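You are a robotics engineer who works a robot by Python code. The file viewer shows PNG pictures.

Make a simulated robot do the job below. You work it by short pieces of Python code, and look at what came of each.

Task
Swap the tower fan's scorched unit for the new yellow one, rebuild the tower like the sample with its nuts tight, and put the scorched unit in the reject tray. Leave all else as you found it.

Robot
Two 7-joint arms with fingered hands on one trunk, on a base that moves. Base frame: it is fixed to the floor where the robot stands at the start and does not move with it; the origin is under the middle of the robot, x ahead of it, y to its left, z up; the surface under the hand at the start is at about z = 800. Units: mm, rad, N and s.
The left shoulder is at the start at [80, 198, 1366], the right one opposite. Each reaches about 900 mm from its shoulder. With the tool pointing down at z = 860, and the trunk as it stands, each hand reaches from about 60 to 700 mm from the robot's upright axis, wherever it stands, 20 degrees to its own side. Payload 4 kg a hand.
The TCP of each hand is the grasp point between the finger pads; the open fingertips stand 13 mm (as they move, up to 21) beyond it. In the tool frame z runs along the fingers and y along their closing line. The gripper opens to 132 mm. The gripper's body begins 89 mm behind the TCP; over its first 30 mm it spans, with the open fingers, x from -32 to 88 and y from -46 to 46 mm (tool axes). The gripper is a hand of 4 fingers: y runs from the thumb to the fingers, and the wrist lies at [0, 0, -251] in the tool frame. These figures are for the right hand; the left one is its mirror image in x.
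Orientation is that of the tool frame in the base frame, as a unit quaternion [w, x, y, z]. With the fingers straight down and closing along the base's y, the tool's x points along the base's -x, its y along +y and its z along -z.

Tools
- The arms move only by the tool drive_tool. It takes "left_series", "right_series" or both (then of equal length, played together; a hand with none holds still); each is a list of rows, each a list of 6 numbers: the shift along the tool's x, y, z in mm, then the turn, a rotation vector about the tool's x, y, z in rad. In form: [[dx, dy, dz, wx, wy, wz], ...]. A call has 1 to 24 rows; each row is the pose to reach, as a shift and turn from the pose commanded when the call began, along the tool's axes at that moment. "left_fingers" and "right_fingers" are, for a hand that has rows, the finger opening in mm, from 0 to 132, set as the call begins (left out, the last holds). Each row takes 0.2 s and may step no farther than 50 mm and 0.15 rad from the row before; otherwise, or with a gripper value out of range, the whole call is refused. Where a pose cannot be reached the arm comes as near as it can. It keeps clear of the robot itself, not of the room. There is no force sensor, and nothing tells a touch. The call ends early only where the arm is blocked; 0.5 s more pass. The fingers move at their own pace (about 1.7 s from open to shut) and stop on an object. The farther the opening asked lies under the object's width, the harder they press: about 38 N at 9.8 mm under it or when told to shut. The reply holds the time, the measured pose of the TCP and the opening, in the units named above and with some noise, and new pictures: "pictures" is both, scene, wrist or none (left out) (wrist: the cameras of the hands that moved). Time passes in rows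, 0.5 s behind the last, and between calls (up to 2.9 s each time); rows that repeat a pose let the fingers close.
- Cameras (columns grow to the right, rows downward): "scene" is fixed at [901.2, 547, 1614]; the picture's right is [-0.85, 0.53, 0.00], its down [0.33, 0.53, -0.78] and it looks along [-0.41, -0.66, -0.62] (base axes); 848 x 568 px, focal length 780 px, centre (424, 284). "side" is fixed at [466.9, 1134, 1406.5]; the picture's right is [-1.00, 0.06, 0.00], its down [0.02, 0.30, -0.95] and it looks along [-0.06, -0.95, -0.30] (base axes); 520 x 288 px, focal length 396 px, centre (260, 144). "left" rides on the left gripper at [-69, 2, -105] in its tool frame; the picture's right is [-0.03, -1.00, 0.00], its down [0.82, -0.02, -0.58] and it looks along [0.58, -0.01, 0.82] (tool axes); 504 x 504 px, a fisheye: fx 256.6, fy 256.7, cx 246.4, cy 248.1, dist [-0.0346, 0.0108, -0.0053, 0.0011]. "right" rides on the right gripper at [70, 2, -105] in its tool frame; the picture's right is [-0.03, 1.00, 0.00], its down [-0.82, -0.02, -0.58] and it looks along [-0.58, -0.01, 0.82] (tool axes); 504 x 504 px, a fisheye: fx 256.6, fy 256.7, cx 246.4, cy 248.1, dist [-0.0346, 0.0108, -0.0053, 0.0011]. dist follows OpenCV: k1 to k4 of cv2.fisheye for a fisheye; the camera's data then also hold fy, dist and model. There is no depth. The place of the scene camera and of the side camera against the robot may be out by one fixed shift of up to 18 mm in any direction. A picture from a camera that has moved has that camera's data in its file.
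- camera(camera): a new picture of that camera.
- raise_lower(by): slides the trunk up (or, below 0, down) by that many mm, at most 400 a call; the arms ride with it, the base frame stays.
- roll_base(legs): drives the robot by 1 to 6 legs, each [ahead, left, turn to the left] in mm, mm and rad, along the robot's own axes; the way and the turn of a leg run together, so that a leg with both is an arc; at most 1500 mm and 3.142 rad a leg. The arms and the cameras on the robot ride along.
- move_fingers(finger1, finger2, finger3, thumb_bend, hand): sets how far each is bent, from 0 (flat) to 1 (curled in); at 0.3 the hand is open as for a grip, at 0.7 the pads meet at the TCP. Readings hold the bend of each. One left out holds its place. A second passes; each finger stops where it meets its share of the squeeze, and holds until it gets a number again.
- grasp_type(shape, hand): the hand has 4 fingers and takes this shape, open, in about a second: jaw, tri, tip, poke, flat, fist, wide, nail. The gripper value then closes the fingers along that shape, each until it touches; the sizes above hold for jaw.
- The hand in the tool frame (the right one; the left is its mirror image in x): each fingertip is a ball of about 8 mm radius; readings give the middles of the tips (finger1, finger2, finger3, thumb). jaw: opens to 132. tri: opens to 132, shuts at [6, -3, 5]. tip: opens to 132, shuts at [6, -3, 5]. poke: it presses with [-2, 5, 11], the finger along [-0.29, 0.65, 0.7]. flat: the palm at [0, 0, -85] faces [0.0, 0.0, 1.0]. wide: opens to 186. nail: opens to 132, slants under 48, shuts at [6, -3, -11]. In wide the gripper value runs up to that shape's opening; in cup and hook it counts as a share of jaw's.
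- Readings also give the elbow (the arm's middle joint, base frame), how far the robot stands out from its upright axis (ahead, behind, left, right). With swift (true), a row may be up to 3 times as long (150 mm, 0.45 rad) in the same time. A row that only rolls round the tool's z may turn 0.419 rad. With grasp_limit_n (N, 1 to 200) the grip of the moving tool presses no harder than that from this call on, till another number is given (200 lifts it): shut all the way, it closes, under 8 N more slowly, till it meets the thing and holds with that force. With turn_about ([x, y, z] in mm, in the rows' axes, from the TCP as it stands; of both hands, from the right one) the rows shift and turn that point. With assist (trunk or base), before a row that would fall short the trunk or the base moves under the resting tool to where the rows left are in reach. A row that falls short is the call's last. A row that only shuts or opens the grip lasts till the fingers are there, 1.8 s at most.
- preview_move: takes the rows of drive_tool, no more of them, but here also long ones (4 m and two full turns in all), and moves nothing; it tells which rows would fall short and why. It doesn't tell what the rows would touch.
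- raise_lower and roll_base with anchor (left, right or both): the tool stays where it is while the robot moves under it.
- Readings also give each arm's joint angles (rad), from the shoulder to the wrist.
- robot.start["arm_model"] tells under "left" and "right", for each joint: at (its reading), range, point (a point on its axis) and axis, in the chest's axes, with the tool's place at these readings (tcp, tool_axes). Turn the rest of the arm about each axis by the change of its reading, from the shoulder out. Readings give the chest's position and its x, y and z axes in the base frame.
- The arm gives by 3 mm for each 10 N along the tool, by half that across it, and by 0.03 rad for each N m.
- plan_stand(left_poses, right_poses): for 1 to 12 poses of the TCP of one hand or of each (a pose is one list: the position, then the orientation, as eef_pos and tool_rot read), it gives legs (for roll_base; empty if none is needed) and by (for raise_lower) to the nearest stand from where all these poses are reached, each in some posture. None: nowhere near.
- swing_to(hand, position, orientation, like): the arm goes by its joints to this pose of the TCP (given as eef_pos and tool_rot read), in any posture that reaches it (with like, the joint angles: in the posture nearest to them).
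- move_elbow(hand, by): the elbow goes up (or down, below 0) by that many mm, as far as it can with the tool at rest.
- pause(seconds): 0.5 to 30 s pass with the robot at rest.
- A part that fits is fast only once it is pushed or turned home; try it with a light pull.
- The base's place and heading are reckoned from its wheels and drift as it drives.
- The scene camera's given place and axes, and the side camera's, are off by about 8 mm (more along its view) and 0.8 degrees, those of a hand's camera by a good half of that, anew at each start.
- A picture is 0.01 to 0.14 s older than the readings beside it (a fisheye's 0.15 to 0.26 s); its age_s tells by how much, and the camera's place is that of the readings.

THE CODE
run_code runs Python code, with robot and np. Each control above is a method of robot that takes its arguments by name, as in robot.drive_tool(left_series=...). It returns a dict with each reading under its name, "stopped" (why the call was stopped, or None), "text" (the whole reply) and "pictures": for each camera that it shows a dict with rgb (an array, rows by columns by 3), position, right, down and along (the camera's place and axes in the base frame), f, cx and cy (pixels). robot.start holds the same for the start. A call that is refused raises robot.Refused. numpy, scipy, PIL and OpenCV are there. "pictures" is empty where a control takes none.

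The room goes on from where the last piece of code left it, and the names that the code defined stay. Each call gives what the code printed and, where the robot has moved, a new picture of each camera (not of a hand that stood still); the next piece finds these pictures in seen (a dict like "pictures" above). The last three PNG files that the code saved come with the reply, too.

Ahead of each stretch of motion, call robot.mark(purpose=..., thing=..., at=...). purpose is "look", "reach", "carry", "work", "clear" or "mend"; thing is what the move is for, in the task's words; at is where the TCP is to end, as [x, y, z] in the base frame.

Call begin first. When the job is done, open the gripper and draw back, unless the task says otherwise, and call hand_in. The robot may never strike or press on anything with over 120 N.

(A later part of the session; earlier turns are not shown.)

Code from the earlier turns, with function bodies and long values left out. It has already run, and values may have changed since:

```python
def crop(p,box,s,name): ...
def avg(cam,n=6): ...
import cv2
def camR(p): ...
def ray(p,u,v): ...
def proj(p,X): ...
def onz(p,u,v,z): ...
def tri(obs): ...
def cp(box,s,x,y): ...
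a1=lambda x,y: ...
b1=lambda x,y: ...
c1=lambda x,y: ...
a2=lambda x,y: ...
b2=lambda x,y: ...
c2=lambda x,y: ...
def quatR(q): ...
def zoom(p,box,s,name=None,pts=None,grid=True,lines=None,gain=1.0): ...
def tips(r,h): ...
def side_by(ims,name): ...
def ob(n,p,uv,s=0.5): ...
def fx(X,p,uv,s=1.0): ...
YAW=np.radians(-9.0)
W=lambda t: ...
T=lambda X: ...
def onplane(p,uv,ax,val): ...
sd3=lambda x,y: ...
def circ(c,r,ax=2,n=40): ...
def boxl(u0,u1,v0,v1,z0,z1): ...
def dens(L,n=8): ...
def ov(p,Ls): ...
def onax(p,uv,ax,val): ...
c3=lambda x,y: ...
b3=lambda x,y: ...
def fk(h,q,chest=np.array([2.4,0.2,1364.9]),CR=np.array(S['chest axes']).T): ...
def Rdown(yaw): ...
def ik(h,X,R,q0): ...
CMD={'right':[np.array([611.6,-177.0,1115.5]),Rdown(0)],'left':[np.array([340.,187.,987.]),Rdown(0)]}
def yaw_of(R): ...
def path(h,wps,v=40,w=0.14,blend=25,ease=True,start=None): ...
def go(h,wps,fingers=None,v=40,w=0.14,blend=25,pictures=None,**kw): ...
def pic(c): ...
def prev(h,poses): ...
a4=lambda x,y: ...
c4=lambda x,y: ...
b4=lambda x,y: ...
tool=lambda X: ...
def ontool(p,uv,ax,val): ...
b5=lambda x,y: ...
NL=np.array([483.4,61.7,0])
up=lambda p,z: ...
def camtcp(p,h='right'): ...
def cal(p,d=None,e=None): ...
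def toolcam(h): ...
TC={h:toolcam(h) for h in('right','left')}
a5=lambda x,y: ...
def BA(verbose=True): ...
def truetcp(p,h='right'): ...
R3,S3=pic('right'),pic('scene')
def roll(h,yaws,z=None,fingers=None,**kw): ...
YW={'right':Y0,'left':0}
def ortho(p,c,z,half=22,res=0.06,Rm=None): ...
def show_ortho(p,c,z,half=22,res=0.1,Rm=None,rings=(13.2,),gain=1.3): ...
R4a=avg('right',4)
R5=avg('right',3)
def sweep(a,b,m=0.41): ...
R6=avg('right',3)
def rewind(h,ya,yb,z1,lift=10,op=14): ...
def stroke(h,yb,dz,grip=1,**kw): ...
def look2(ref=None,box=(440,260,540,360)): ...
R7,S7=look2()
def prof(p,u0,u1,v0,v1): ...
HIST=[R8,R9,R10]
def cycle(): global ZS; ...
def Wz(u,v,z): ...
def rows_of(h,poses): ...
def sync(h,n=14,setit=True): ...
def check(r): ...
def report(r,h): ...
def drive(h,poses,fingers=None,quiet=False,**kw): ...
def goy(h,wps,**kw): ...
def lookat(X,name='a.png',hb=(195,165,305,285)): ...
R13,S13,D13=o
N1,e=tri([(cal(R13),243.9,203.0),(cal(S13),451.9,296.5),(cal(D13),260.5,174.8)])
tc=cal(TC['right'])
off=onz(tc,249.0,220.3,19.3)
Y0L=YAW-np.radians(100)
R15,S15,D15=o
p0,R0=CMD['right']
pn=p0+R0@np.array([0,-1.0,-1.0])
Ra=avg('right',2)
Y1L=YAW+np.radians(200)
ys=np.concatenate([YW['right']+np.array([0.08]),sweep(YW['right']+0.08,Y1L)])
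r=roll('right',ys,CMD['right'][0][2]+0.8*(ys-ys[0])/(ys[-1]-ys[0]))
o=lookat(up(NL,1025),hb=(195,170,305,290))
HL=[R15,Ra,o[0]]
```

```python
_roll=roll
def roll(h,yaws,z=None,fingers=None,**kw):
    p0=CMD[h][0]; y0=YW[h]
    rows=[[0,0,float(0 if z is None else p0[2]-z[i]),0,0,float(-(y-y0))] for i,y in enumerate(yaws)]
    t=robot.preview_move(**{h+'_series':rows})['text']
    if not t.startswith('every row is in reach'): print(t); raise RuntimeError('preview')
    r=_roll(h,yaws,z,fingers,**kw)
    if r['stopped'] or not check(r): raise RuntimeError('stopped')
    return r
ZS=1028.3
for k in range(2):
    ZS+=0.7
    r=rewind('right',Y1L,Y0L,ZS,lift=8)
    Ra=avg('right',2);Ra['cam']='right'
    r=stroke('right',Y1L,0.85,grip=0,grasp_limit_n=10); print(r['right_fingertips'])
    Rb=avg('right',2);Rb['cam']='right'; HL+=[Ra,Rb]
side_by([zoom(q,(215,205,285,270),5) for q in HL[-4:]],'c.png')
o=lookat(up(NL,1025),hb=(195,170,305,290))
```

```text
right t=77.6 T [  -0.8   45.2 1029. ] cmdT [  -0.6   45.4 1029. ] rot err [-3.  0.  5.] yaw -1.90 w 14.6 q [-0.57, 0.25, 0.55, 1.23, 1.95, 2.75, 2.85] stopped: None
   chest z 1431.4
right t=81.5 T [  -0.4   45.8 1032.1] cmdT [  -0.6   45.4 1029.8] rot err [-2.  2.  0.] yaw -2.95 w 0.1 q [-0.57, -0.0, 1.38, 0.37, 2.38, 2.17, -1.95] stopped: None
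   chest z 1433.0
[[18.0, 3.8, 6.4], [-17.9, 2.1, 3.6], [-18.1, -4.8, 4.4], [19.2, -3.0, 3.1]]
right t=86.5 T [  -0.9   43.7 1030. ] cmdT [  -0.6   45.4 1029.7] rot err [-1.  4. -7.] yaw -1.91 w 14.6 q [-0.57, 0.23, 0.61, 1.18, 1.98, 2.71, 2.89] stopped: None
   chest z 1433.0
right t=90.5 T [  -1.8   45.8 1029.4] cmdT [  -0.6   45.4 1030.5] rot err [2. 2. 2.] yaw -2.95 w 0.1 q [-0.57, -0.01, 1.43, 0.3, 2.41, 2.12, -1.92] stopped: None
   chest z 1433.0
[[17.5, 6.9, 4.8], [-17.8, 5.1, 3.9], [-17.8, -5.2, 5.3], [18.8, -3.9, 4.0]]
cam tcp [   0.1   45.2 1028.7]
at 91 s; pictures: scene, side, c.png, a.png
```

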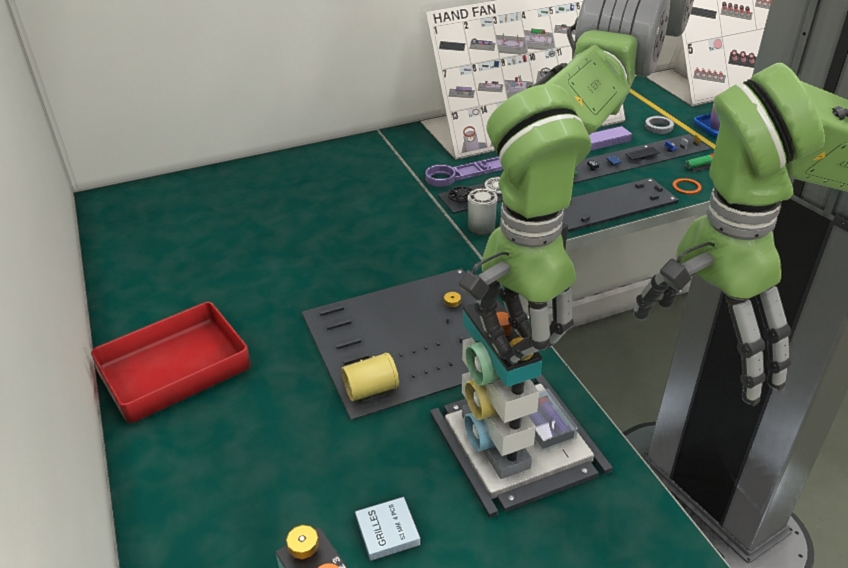

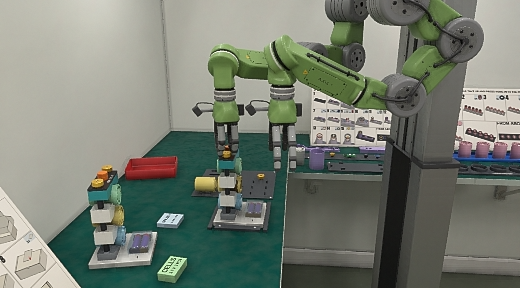

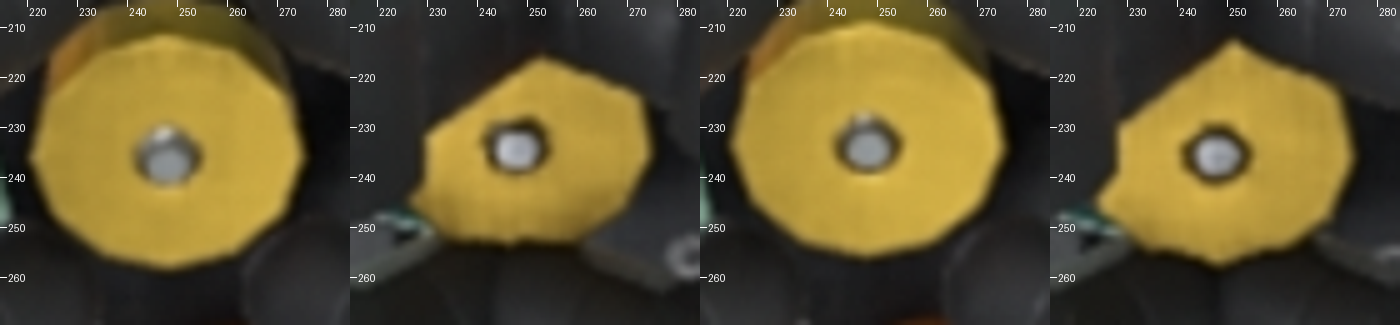

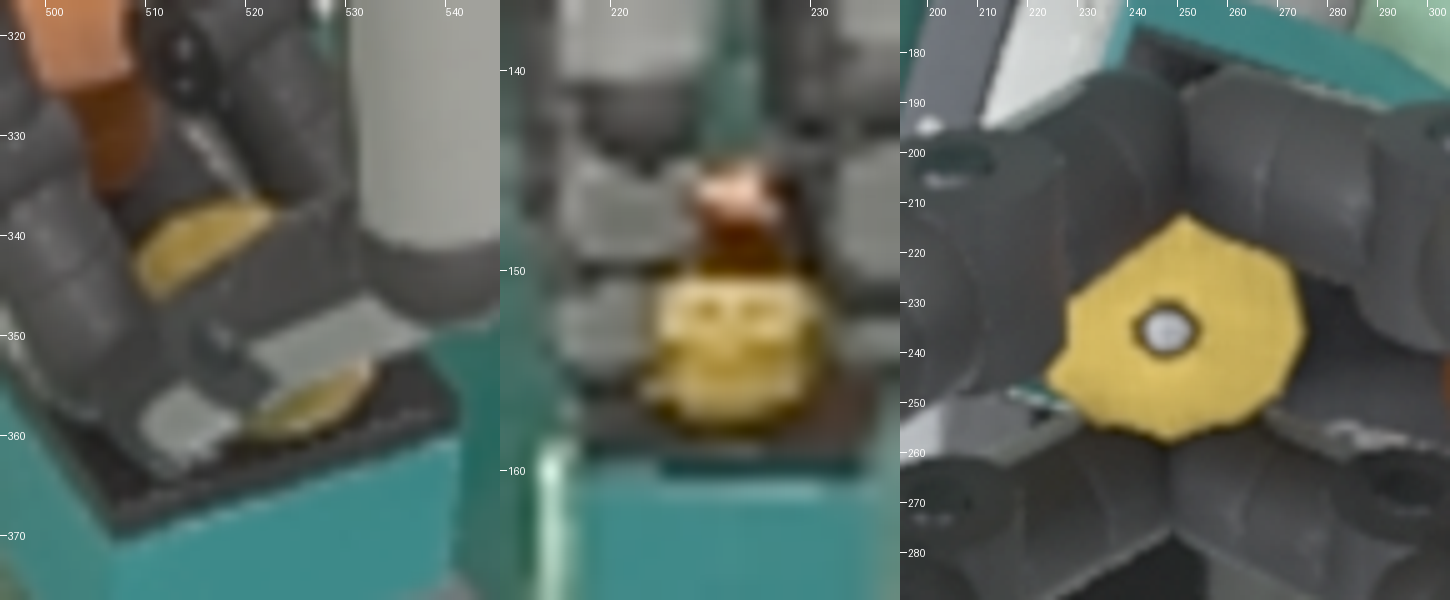

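```python
ZS+=0.7
r=rewind('right',Y1L,Y0L,ZS,lift=8)
Ra=avg('right',2);Ra['cam']='right'
r=stroke('right',Y1L,1.0,grip=3,grasp_limit_n=20); print(r['right_fingertips'])
Rb=avg('right',2);Rb['cam']='right'; HL+=[Ra,Rb]
side_by([zoom(q,(215,205,285,270),5) for q in HL[-4:]],'c.png')
o=lookat(up(NL,1025),hb=(195,170,305,290))
```

```text
right t=94.9 T [  -0.1   46.4 1030.2] cmdT [  -0.6   45.4 1030.4] rot err [ 1.  6. -1.] yaw -1.90 w 14.5 q [-0.57, 0.25, 0.56, 1.22, 1.96, 2.74, 2.86] stopped: None
   chest z 1433.1
right t=98.8 T [  -0.7   44.8 1031.9] cmdT [  -0.6   45.4 1031.4] rot err [4. 0. 2.] yaw -2.95 w 0.0 q [-0.57, -0.02, 1.39, 0.37, 2.39, 2.16, -1.95] stopped: None
   chest z 1433.0
[[18.4, 8.0, 6.1], [-18.4, 6.4, 4.8], [-17.9, -7.2, 5.3], [19.9, -5.9, 5.7]]
cam tcp [   0.4   46.1 1030.2]
at 99 s; pictures: scene, side, c.png, a.png
```

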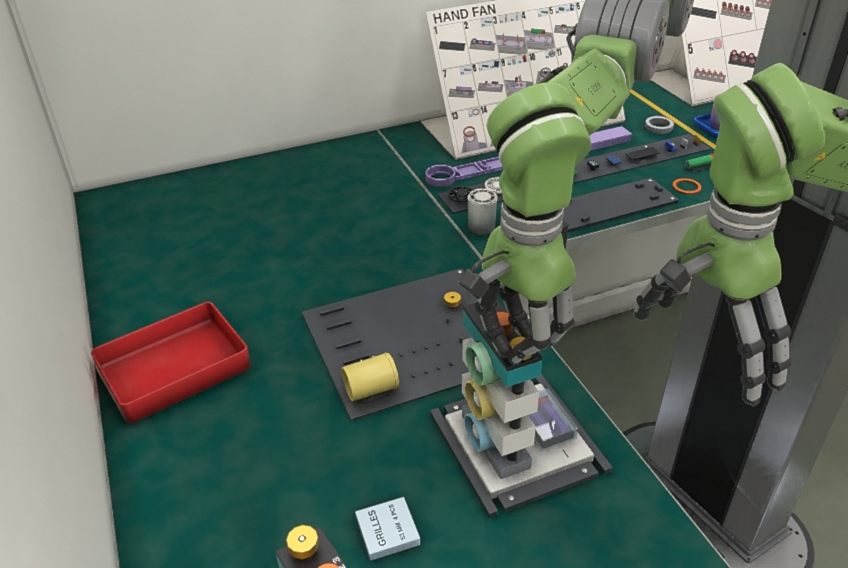

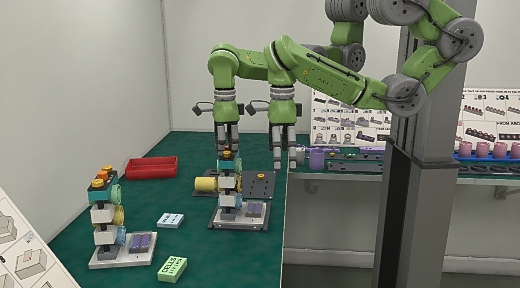

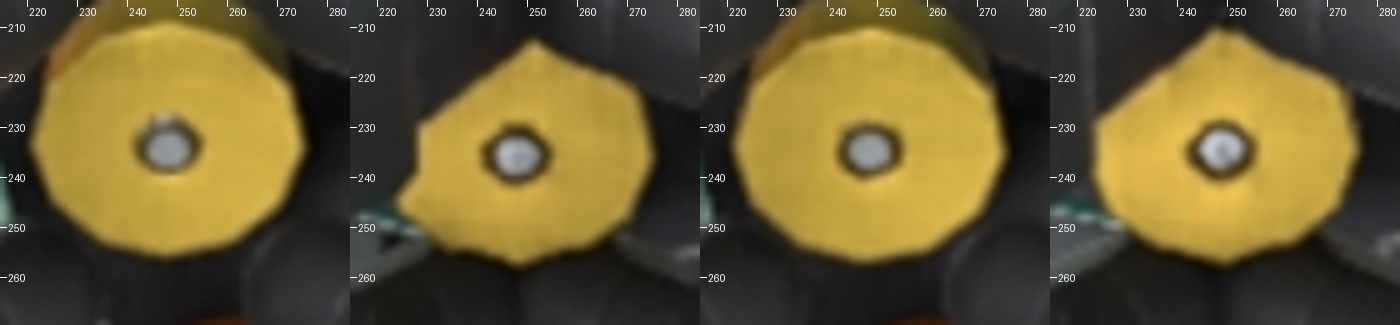

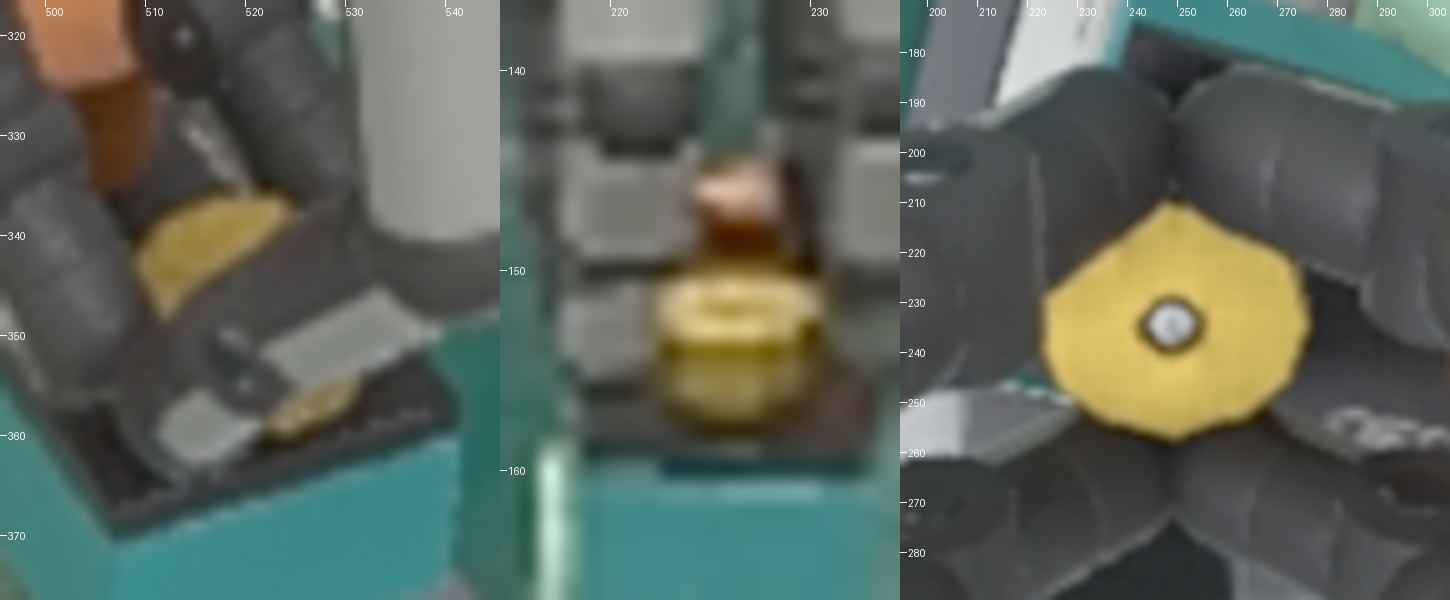

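```python
r=rewind('right',Y1L,Y0L,1029.7,lift=8)
Ra=avg('right',2);Ra['cam']='right'
r=stroke('right',Y1L,2.4,grip=4.5); print(r['right_fingertips'])
Rb=avg('right',2);Rb['cam']='right'; HL+=[Ra,Rb]
side_by([zoom(q,(215,205,285,270),5) for q in HL[-4:]],'c.png')
o=lookat(up(NL,1025),hb=(195,170,305,290))
```

```text
right t=103.1 T [  -1.1   45.3 1030.6] cmdT [  -0.6   45.4 1029.7] rot err [ 1. -2.  1.] yaw -1.90 w 15.0 q [-0.57, 0.26, 0.54, 1.23, 1.96, 2.75, 2.86] stopped: None
   chest z 1433.1
right t=107.0 T [  -0.1   45.7 1032.1] cmdT [  -0.6   45.4 1032.1] rot err [-4.  2.  0.] yaw -2.95 w 5.2 q [-0.57, -0.01, 1.4, 0.34, 2.39, 2.15, -1.94] stopped: None
   chest z 1433.0
[[18.3, 11.0, 5.0], [-17.8, 11.3, 4.8], [-17.5, -9.3, 5.4], [18.9, -9.6, 4.6]]
cam tcp [  -0.    45.9 1030. ]
at 107 s; pictures: scene, right, side, c.png, a.png
```

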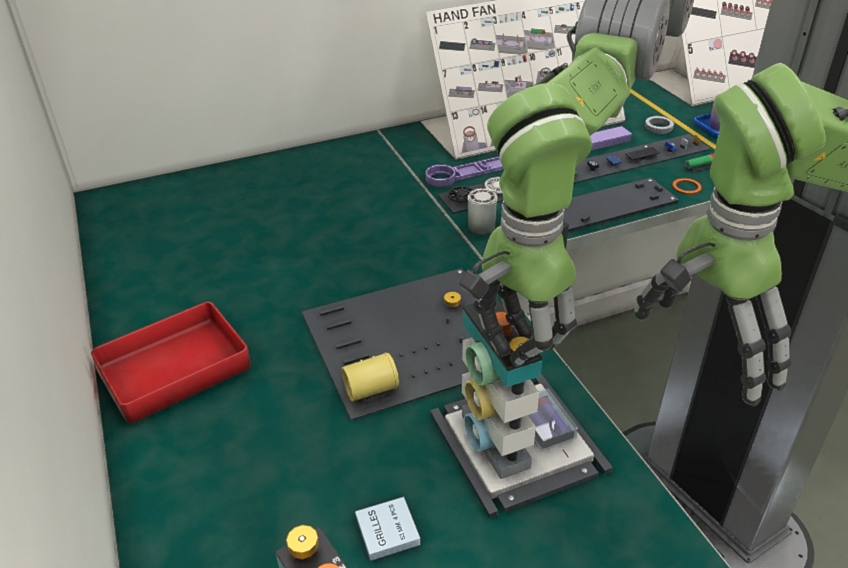

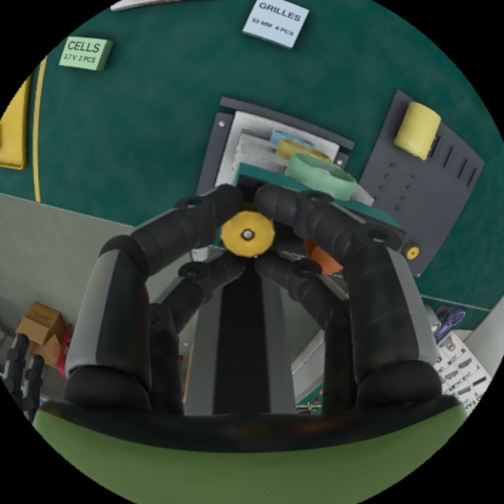

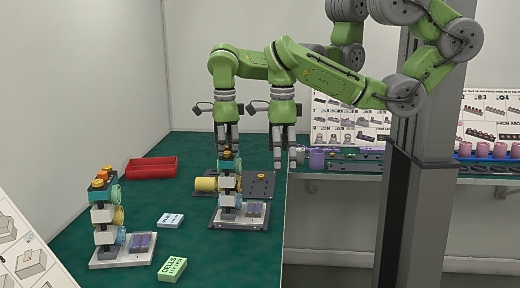

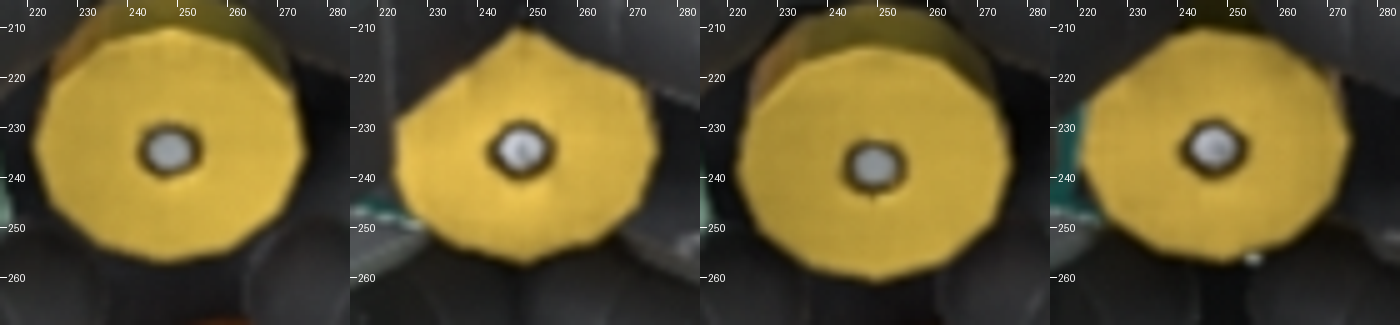

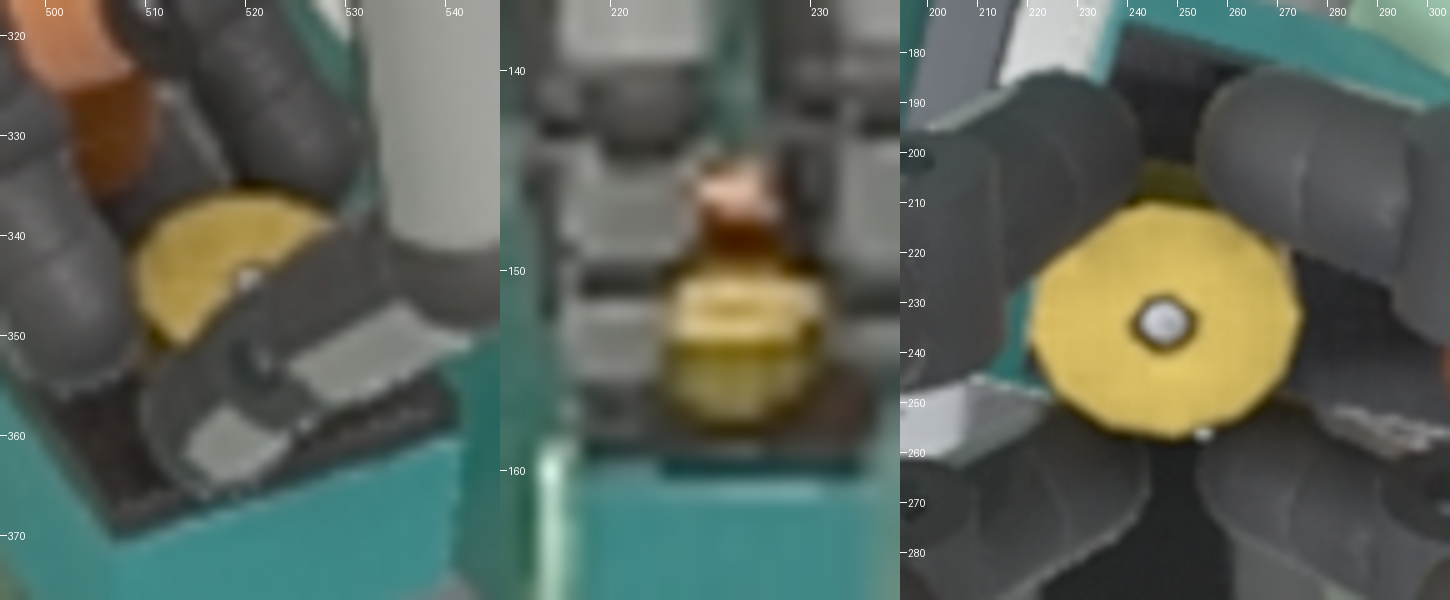

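```python
p0,R0=CMD['right']
r=drive('right',[(up(p0,1029.3),R0)]*4,fingers=2.5); print(r['right_fingertips'])
Ra=avg('right',2);Ra['cam']='right'
r=drive('right',[(up(p0,z),R0) for z in (1030.5,1032.3)]); print(r['right_fingertips'])
Rb=avg('right',2);Rb['cam']='right'; HL+=[Ra,Rb]
side_by([zoom(q,(215,205,285,270),5) for q in HL[-4:]],'c.png')
o=lookat(up(NL,1025),hb=(195,170,305,290))
```

```text
right t=108.1 T [  -0.2   45.5 1030. ] cmdT [  -0.6   45.4 1029.3] rot err [-4.  2. -4.] yaw -2.95 w 0.0 q [-0.57, -0.01, 1.39, 0.35, 2.4, 2.15, -1.93] stopped: None
   chest z 1433.0
[[18.0, 5.4, 5.3], [-17.9, 4.4, 4.1], [-18.0, -6.3, 4.8], [19.2, -4.0, 3.7]]
right t=109.6 T [  -0.8   45.7 1035.8] cmdT [  -0.6   45.4 1032.3] rot err [-4. -0. -4.] yaw -2.95 w 0.0 q [-0.57, -0.01, 1.4, 0.35, 2.39, 2.16, -1.94] stopped: None
   chest z 1433.1
[[18.0, 5.4, 5.3], [-17.9, 4.4, 4.1], [-18.4, -4.3, 5.5], [19.2, -4.0, 3.7]]
cam tcp [   0.6   46.6 1034.5]
at 110 s; pictures: scene, right, side, c.png, a.png
```

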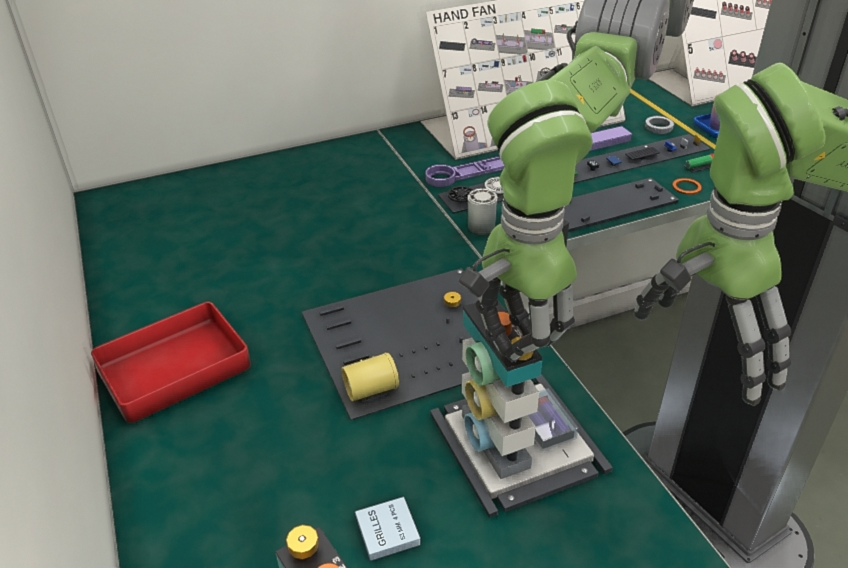

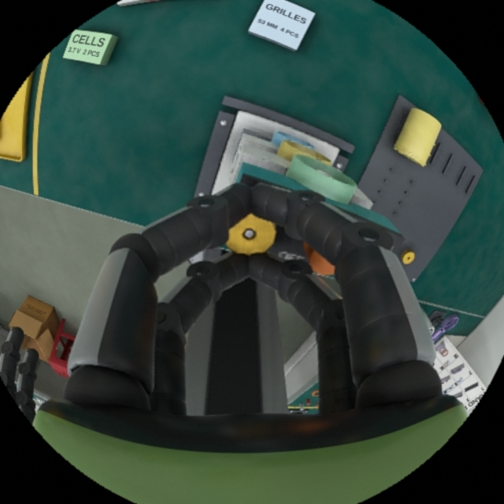

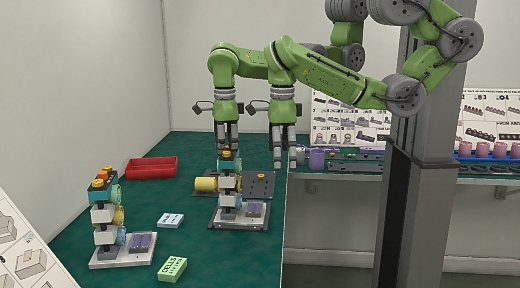

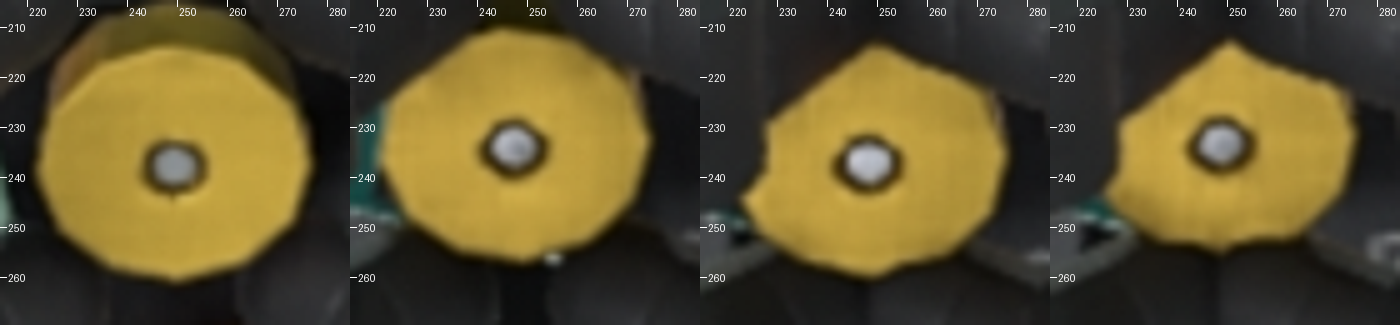

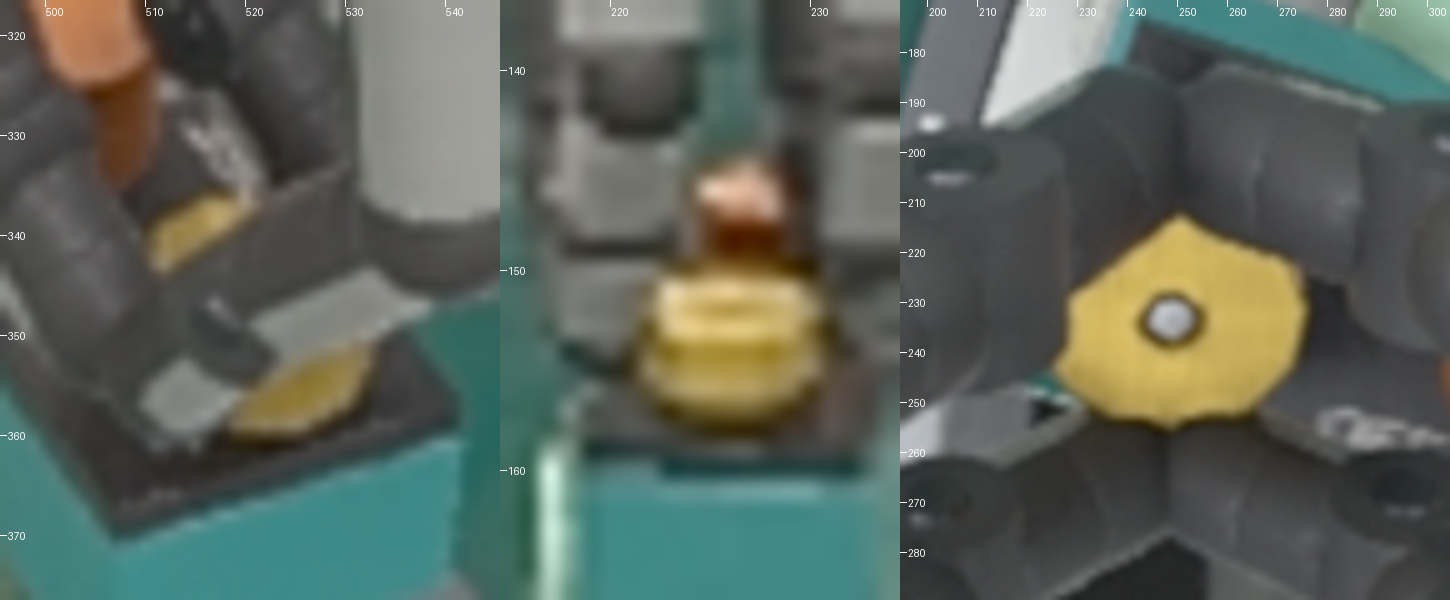

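```python
r=rewind('right',Y1L,Y0L,1029.0,lift=6)
Ra=avg('right',2);Ra['cam']='right'
r=stroke('right',Y1L-0.1,2.2,grip=3.2); print(r['right_fingertips'])
Rb=avg('right',2);Rb['cam']='right'; HL+=[Ra,Rb]
side_by([zoom(q,(215,205,285,270),5) for q in HL[-4:]],'c.png')
o=lookat(up(NL,1025),hb=(195,170,305,290))
```

```text
right t=114.8 T [  -0.5   45.2 1030. ] cmdT [  -0.6   45.4 1029. ] rot err [ 1. -2.  1.] yaw -1.90 w 14.2 q [-0.57, 0.26, 0.54, 1.24, 1.95, 2.75, 2.85] stopped: None
   chest z 1433.0
right t=118.7 T [  -0.6   45.5 1030.3] cmdT [  -0.6   45.4 1031.2] rot err [-2.  2.  2.] yaw -3.05 w 3.1 q [-0.57, -0.01, 1.39, 0.35, 2.39, 2.15, -1.84] stopped: None
   chest z 1433.0
[[18.4, 7.4, 5.1], [-17.7, 8.4, 4.6], [-17.5, -7.4, 5.0], [18.9, -8.6, 5.0]]
cam tcp [   1.1   45.6 1029.8]
at 119 s; pictures: scene, right, side, c.png, a.png
```

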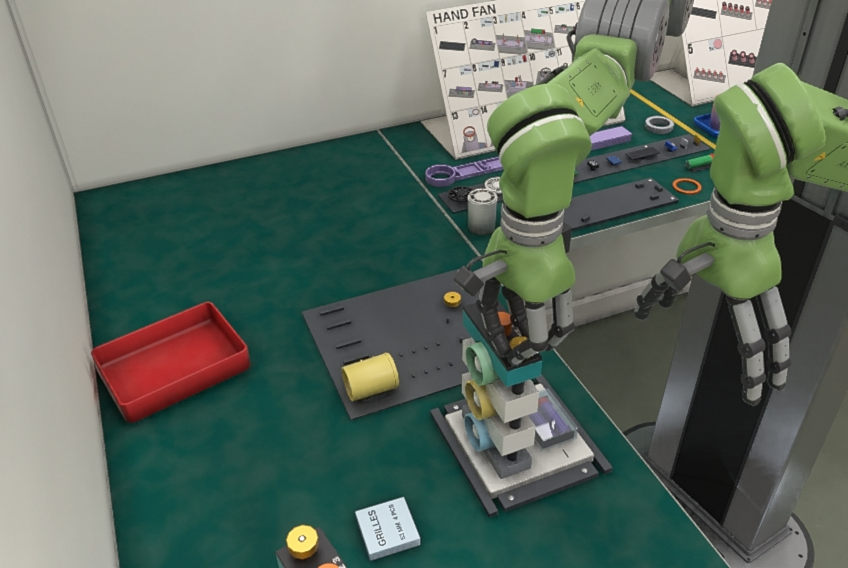

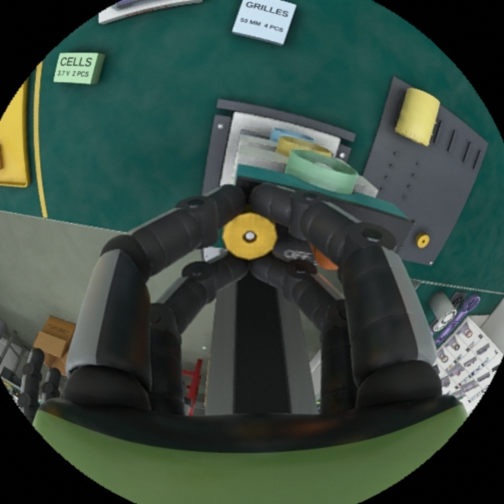

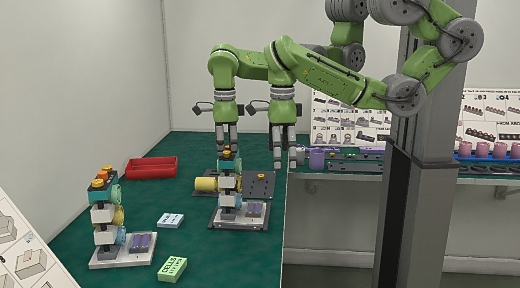

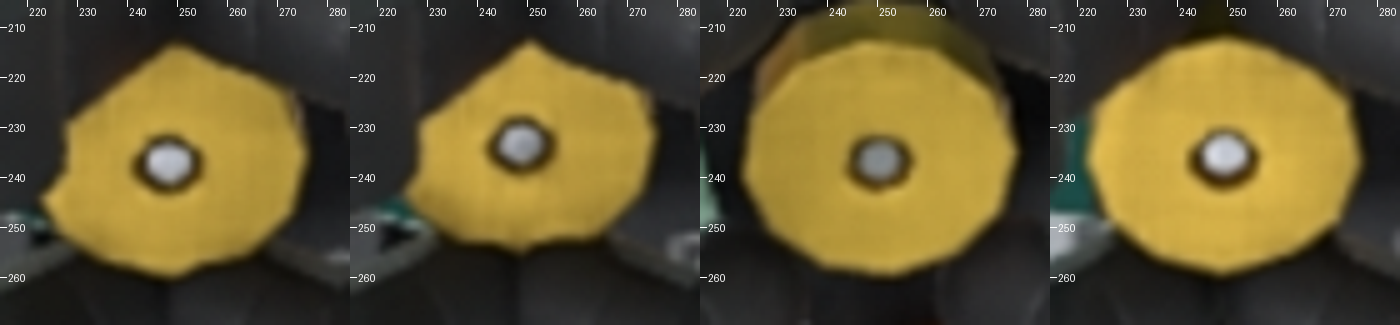

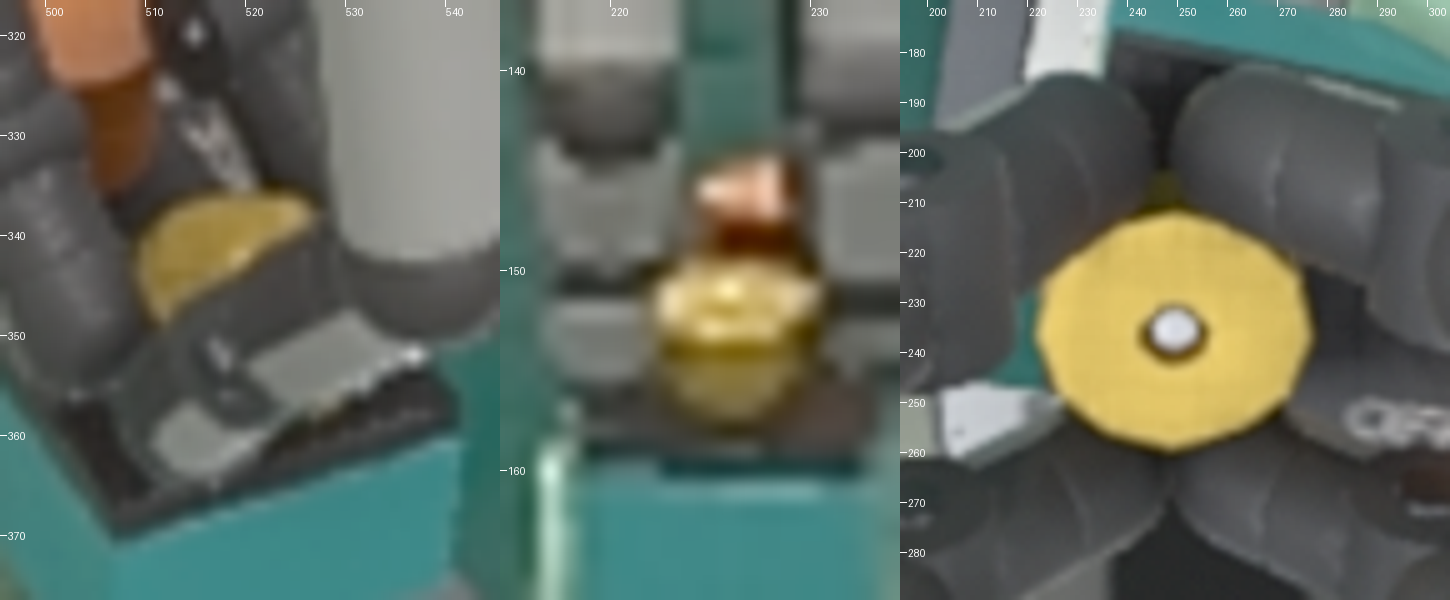

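```python
def studoff(p):
    a=p['rgb'][222:252,234:265].astype(float); a=cv2.resize(a,None,fx=8,fy=8,interpolation=cv2.INTER_CUBIC)
    yel=(a[...,0]+a[...,1])/2-a[...,2]; ref=np.percentile(yel,70)
    m=(yel<0.55*ref).astype(np.uint8); n,lab,st,ce=cv2.connectedComponentsWithStats(m)
    k=min(range(1,n),key=lambda i:np.hypot(*(ce[i]-[120,110]))); hole=lab==k
    b=a[...,2]*hole; fl=b>0.7*b.max(); n2,l2,s2,c2_=cv2.connectedComponentsWithStats(fl.astype(np.uint8)); j=1+np.argmax(s2[1:,4])
    ys=np.nonzero(hole)[0]
    return np.round((c2_[j]-ce[k])/8,2).tolist(),np.round(ce[k]/8+[233.5,221.5],1).tolist()
print('R',[studoff(q)[0][1] for q in [R3,R4a,R5,R6,R7]+HIST])
print('L',[studoff(q)[0][1] for q in HL])
```

```text
R [-3.89, 2.53, 1.96, 1.58, 1.61, 0.86, 1.04, 0.09, 0.29, -0.71, -0.0, -3.03]
L [-4.02, -4.12, 1.61, 1.7, 0.81, 1.05, 0.18, 0.29, -0.52, -0.1, -0.68, -0.28, -0.46, -0.08, -0.73]
at 119 s; pictures: none, as the robot has not moved
```

```python
y=YW['right']; z0=CMD['right'][0][2]
r=roll('right',y+np.array([0.12,0.26,0.40,0.5]),z0+np.array([1,2.2,3.4,4.5])); print(r['right_fingertips'])
Rb=avg('right',2);Rb['cam']='right'; HL+=[Rb]; print(studoff(Rb))
o=lookat(up(NL,1025),hb=(195,170,305,290))
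```

```text
right t=120.0 T [  -0.3   45.9 1036.4] cmdT [  -0.6   45.4 1035.7] rot err [1. 4. 3.] yaw -2.55 w 3.0 q [-0.57, 0.0, 1.43, 0.3, 2.4, 2.15, -2.34] stopped: None
   chest z 1431.9
[[18.4, 7.4, 5.1], [-17.7, 8.4, 4.6], [-18.0, -9.3, 5.5], [18.9, -8.6, 5.0]]
([0.27, -0.35], [247.2, 231.8])
cam tcp [   1.1   46.5 1034.9]
at 120 s; pictures: scene, right, side, a.png
```

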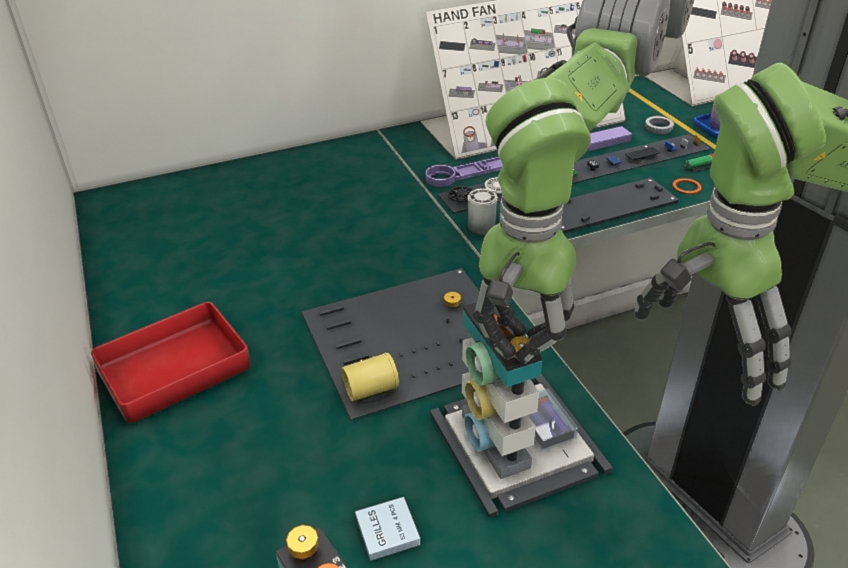

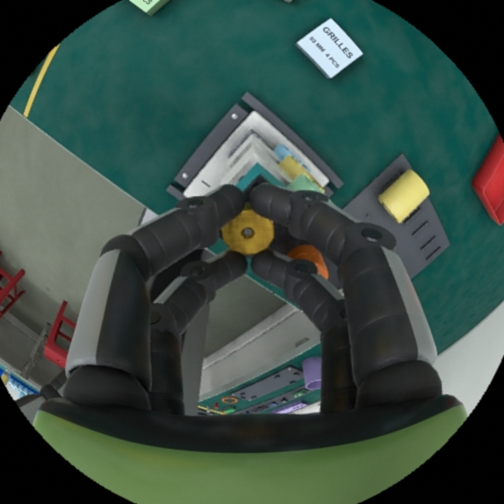

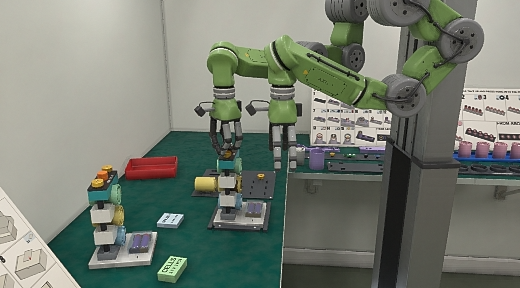

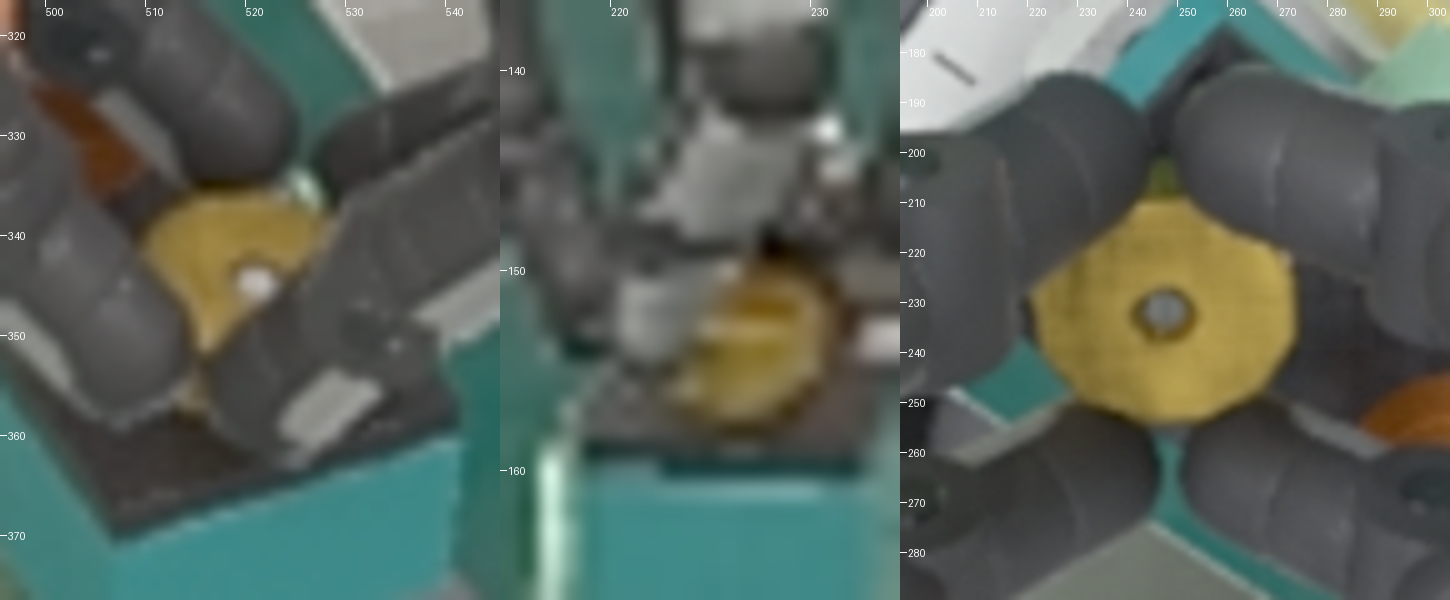

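```python
robot.mark(purpose='mend',thing='left nut',at=up(NL,1030).tolist())
r=rewind('right',YW['right'],Y0L,1029.0,lift=3)
Ra=avg('right',2);Ra['cam']='right'
robot.mark(purpose='work',thing='left nut',at=up(NL,1031).tolist())
r=stroke('right',Y1L-0.1,2.2,grip=2.6,grasp_limit_n=16); print(r['right_fingertips'])
Rb=avg('right',2);Rb['cam']='right'; HL+=[Ra,Rb]; print(studoff(Ra),studoff(Rb))
o=lookat(up(NL,1025),hb=(195,170,305,290))
```

```text
right t=124.3 T [   0.1   45.9 1029. ] cmdT [  -0.6   45.4 1029. ] rot err [0. 3. 1.] yaw -1.90 w 15.4 q [-0.57, 0.26, 0.52, 1.24, 1.94, 2.76, 2.84] stopped: None
   chest z 1433.4
right t=128.3 T [   0.2   45.  1032.6] cmdT [  -0.6   45.4 1031.2] rot err [-4.  6.  0.] yaw -3.05 w 1.6 q [-0.57, 0.0, 1.37, 0.37, 2.38, 2.17, -1.85] stopped: None
   chest z 1433.5
[[17.7, 9.9, 6.2], [-18.1, 9.6, 5.0], [-18.1, -9.9, 5.3], [17.6, -9.1, 6.0]]
([0.1, -0.63], [247.9, 237.4]) ([0.28, -1.15], [248.8, 235.6])
cam tcp [   1.3   46.  1030. ]
at 128 s; pictures: scene, right, side, a.png
```

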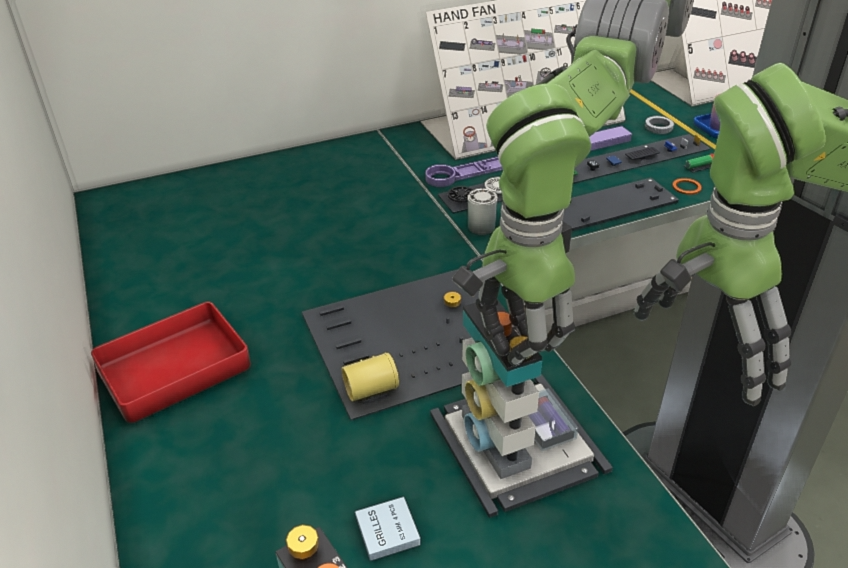

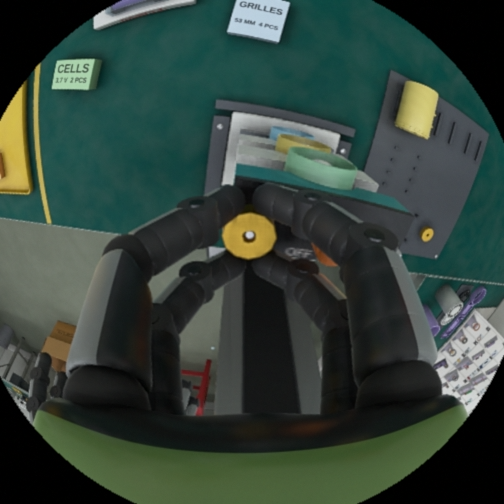

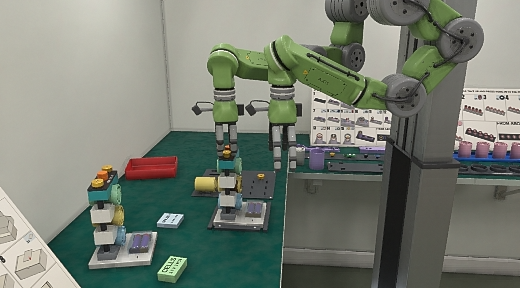

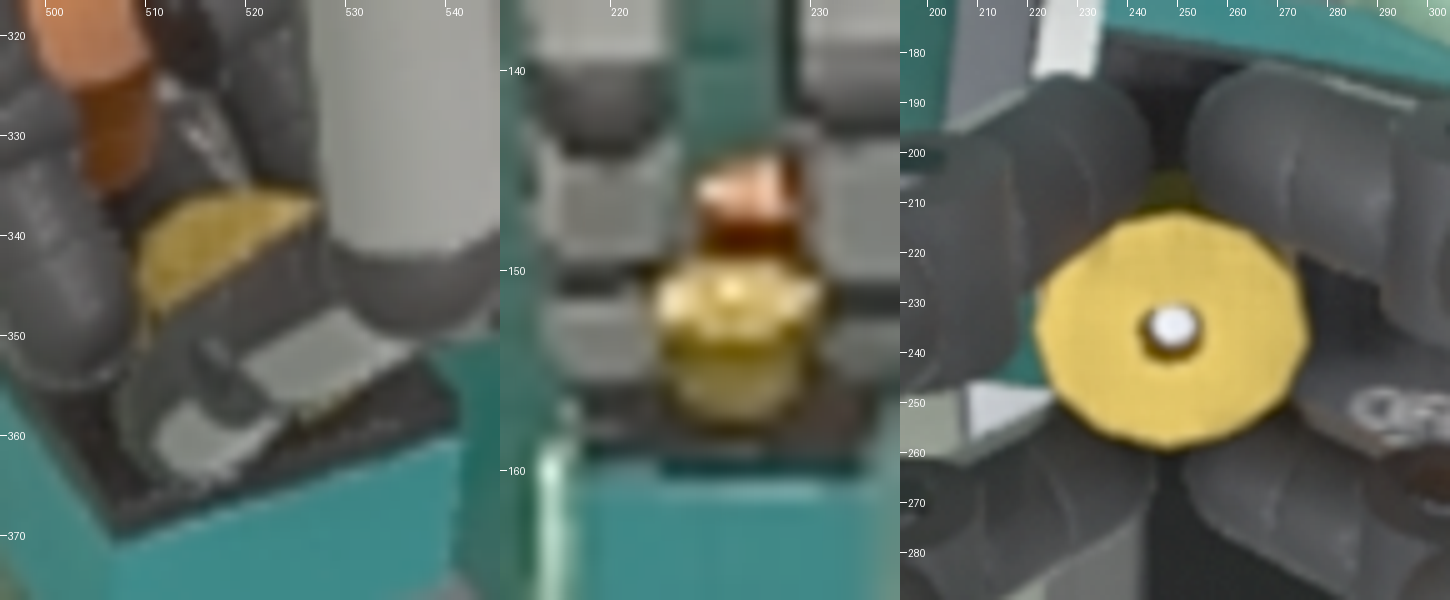

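```python
p0,R0=CMD['right']; y=YW['right']
r=drive('right',[(up(p0,1029.8),R0)]*3,fingers=0,grasp_limit_n=11); print(r['right_fingertips'])
r=roll('right',y+np.array([0.15,0.45,0.75,0.9,0.95]),1029.8+np.array([0.3,1,2,2.8,3.3])); print(r['right_fingertips'])
Rb=avg('right',2);Rb['cam']='right'; HL+=[Rb]; print(studoff(Rb))
o=lookat(up(NL,1025),hb=(195,170,305,290))
```

```text
right t=129.4 T [  -0.9   45.9 1030.1] cmdT [  -0.6   45.4 1029.8] rot err [ 2.  2. -2.] yaw -3.05 w 0.0 q [-0.57, -0.01, 1.37, 0.38, 2.39, 2.16, -1.85] stopped: None
   chest z 1433.5
[[18.0, 3.1, 4.7], [-18.1, 1.9, 4.6], [-17.3, -4.0, 3.8], [18.6, -2.3, 4.2]]
right t=130.9 T [  -1.1   43.9 1033.6] cmdT [  -0.6   45.4 1033.1] rot err [4. 0. 3.] yaw -2.10 w 0.0 q [-0.57, -0.01, 1.45, 0.29, 2.4, 2.14, -2.79] stopped: None
   chest z 1424.9
[[18.0, 3.1, 4.7], [-18.1, 1.9, 4.6], [-17.9, -3.2, 4.3], [18.6, -2.3, 4.2]]
([0.02, -1.55], [248.2, 234.9])
cam tcp [   0.1   44.  1031.6]
at 131 s; pictures: scene, right, side, a.png
```

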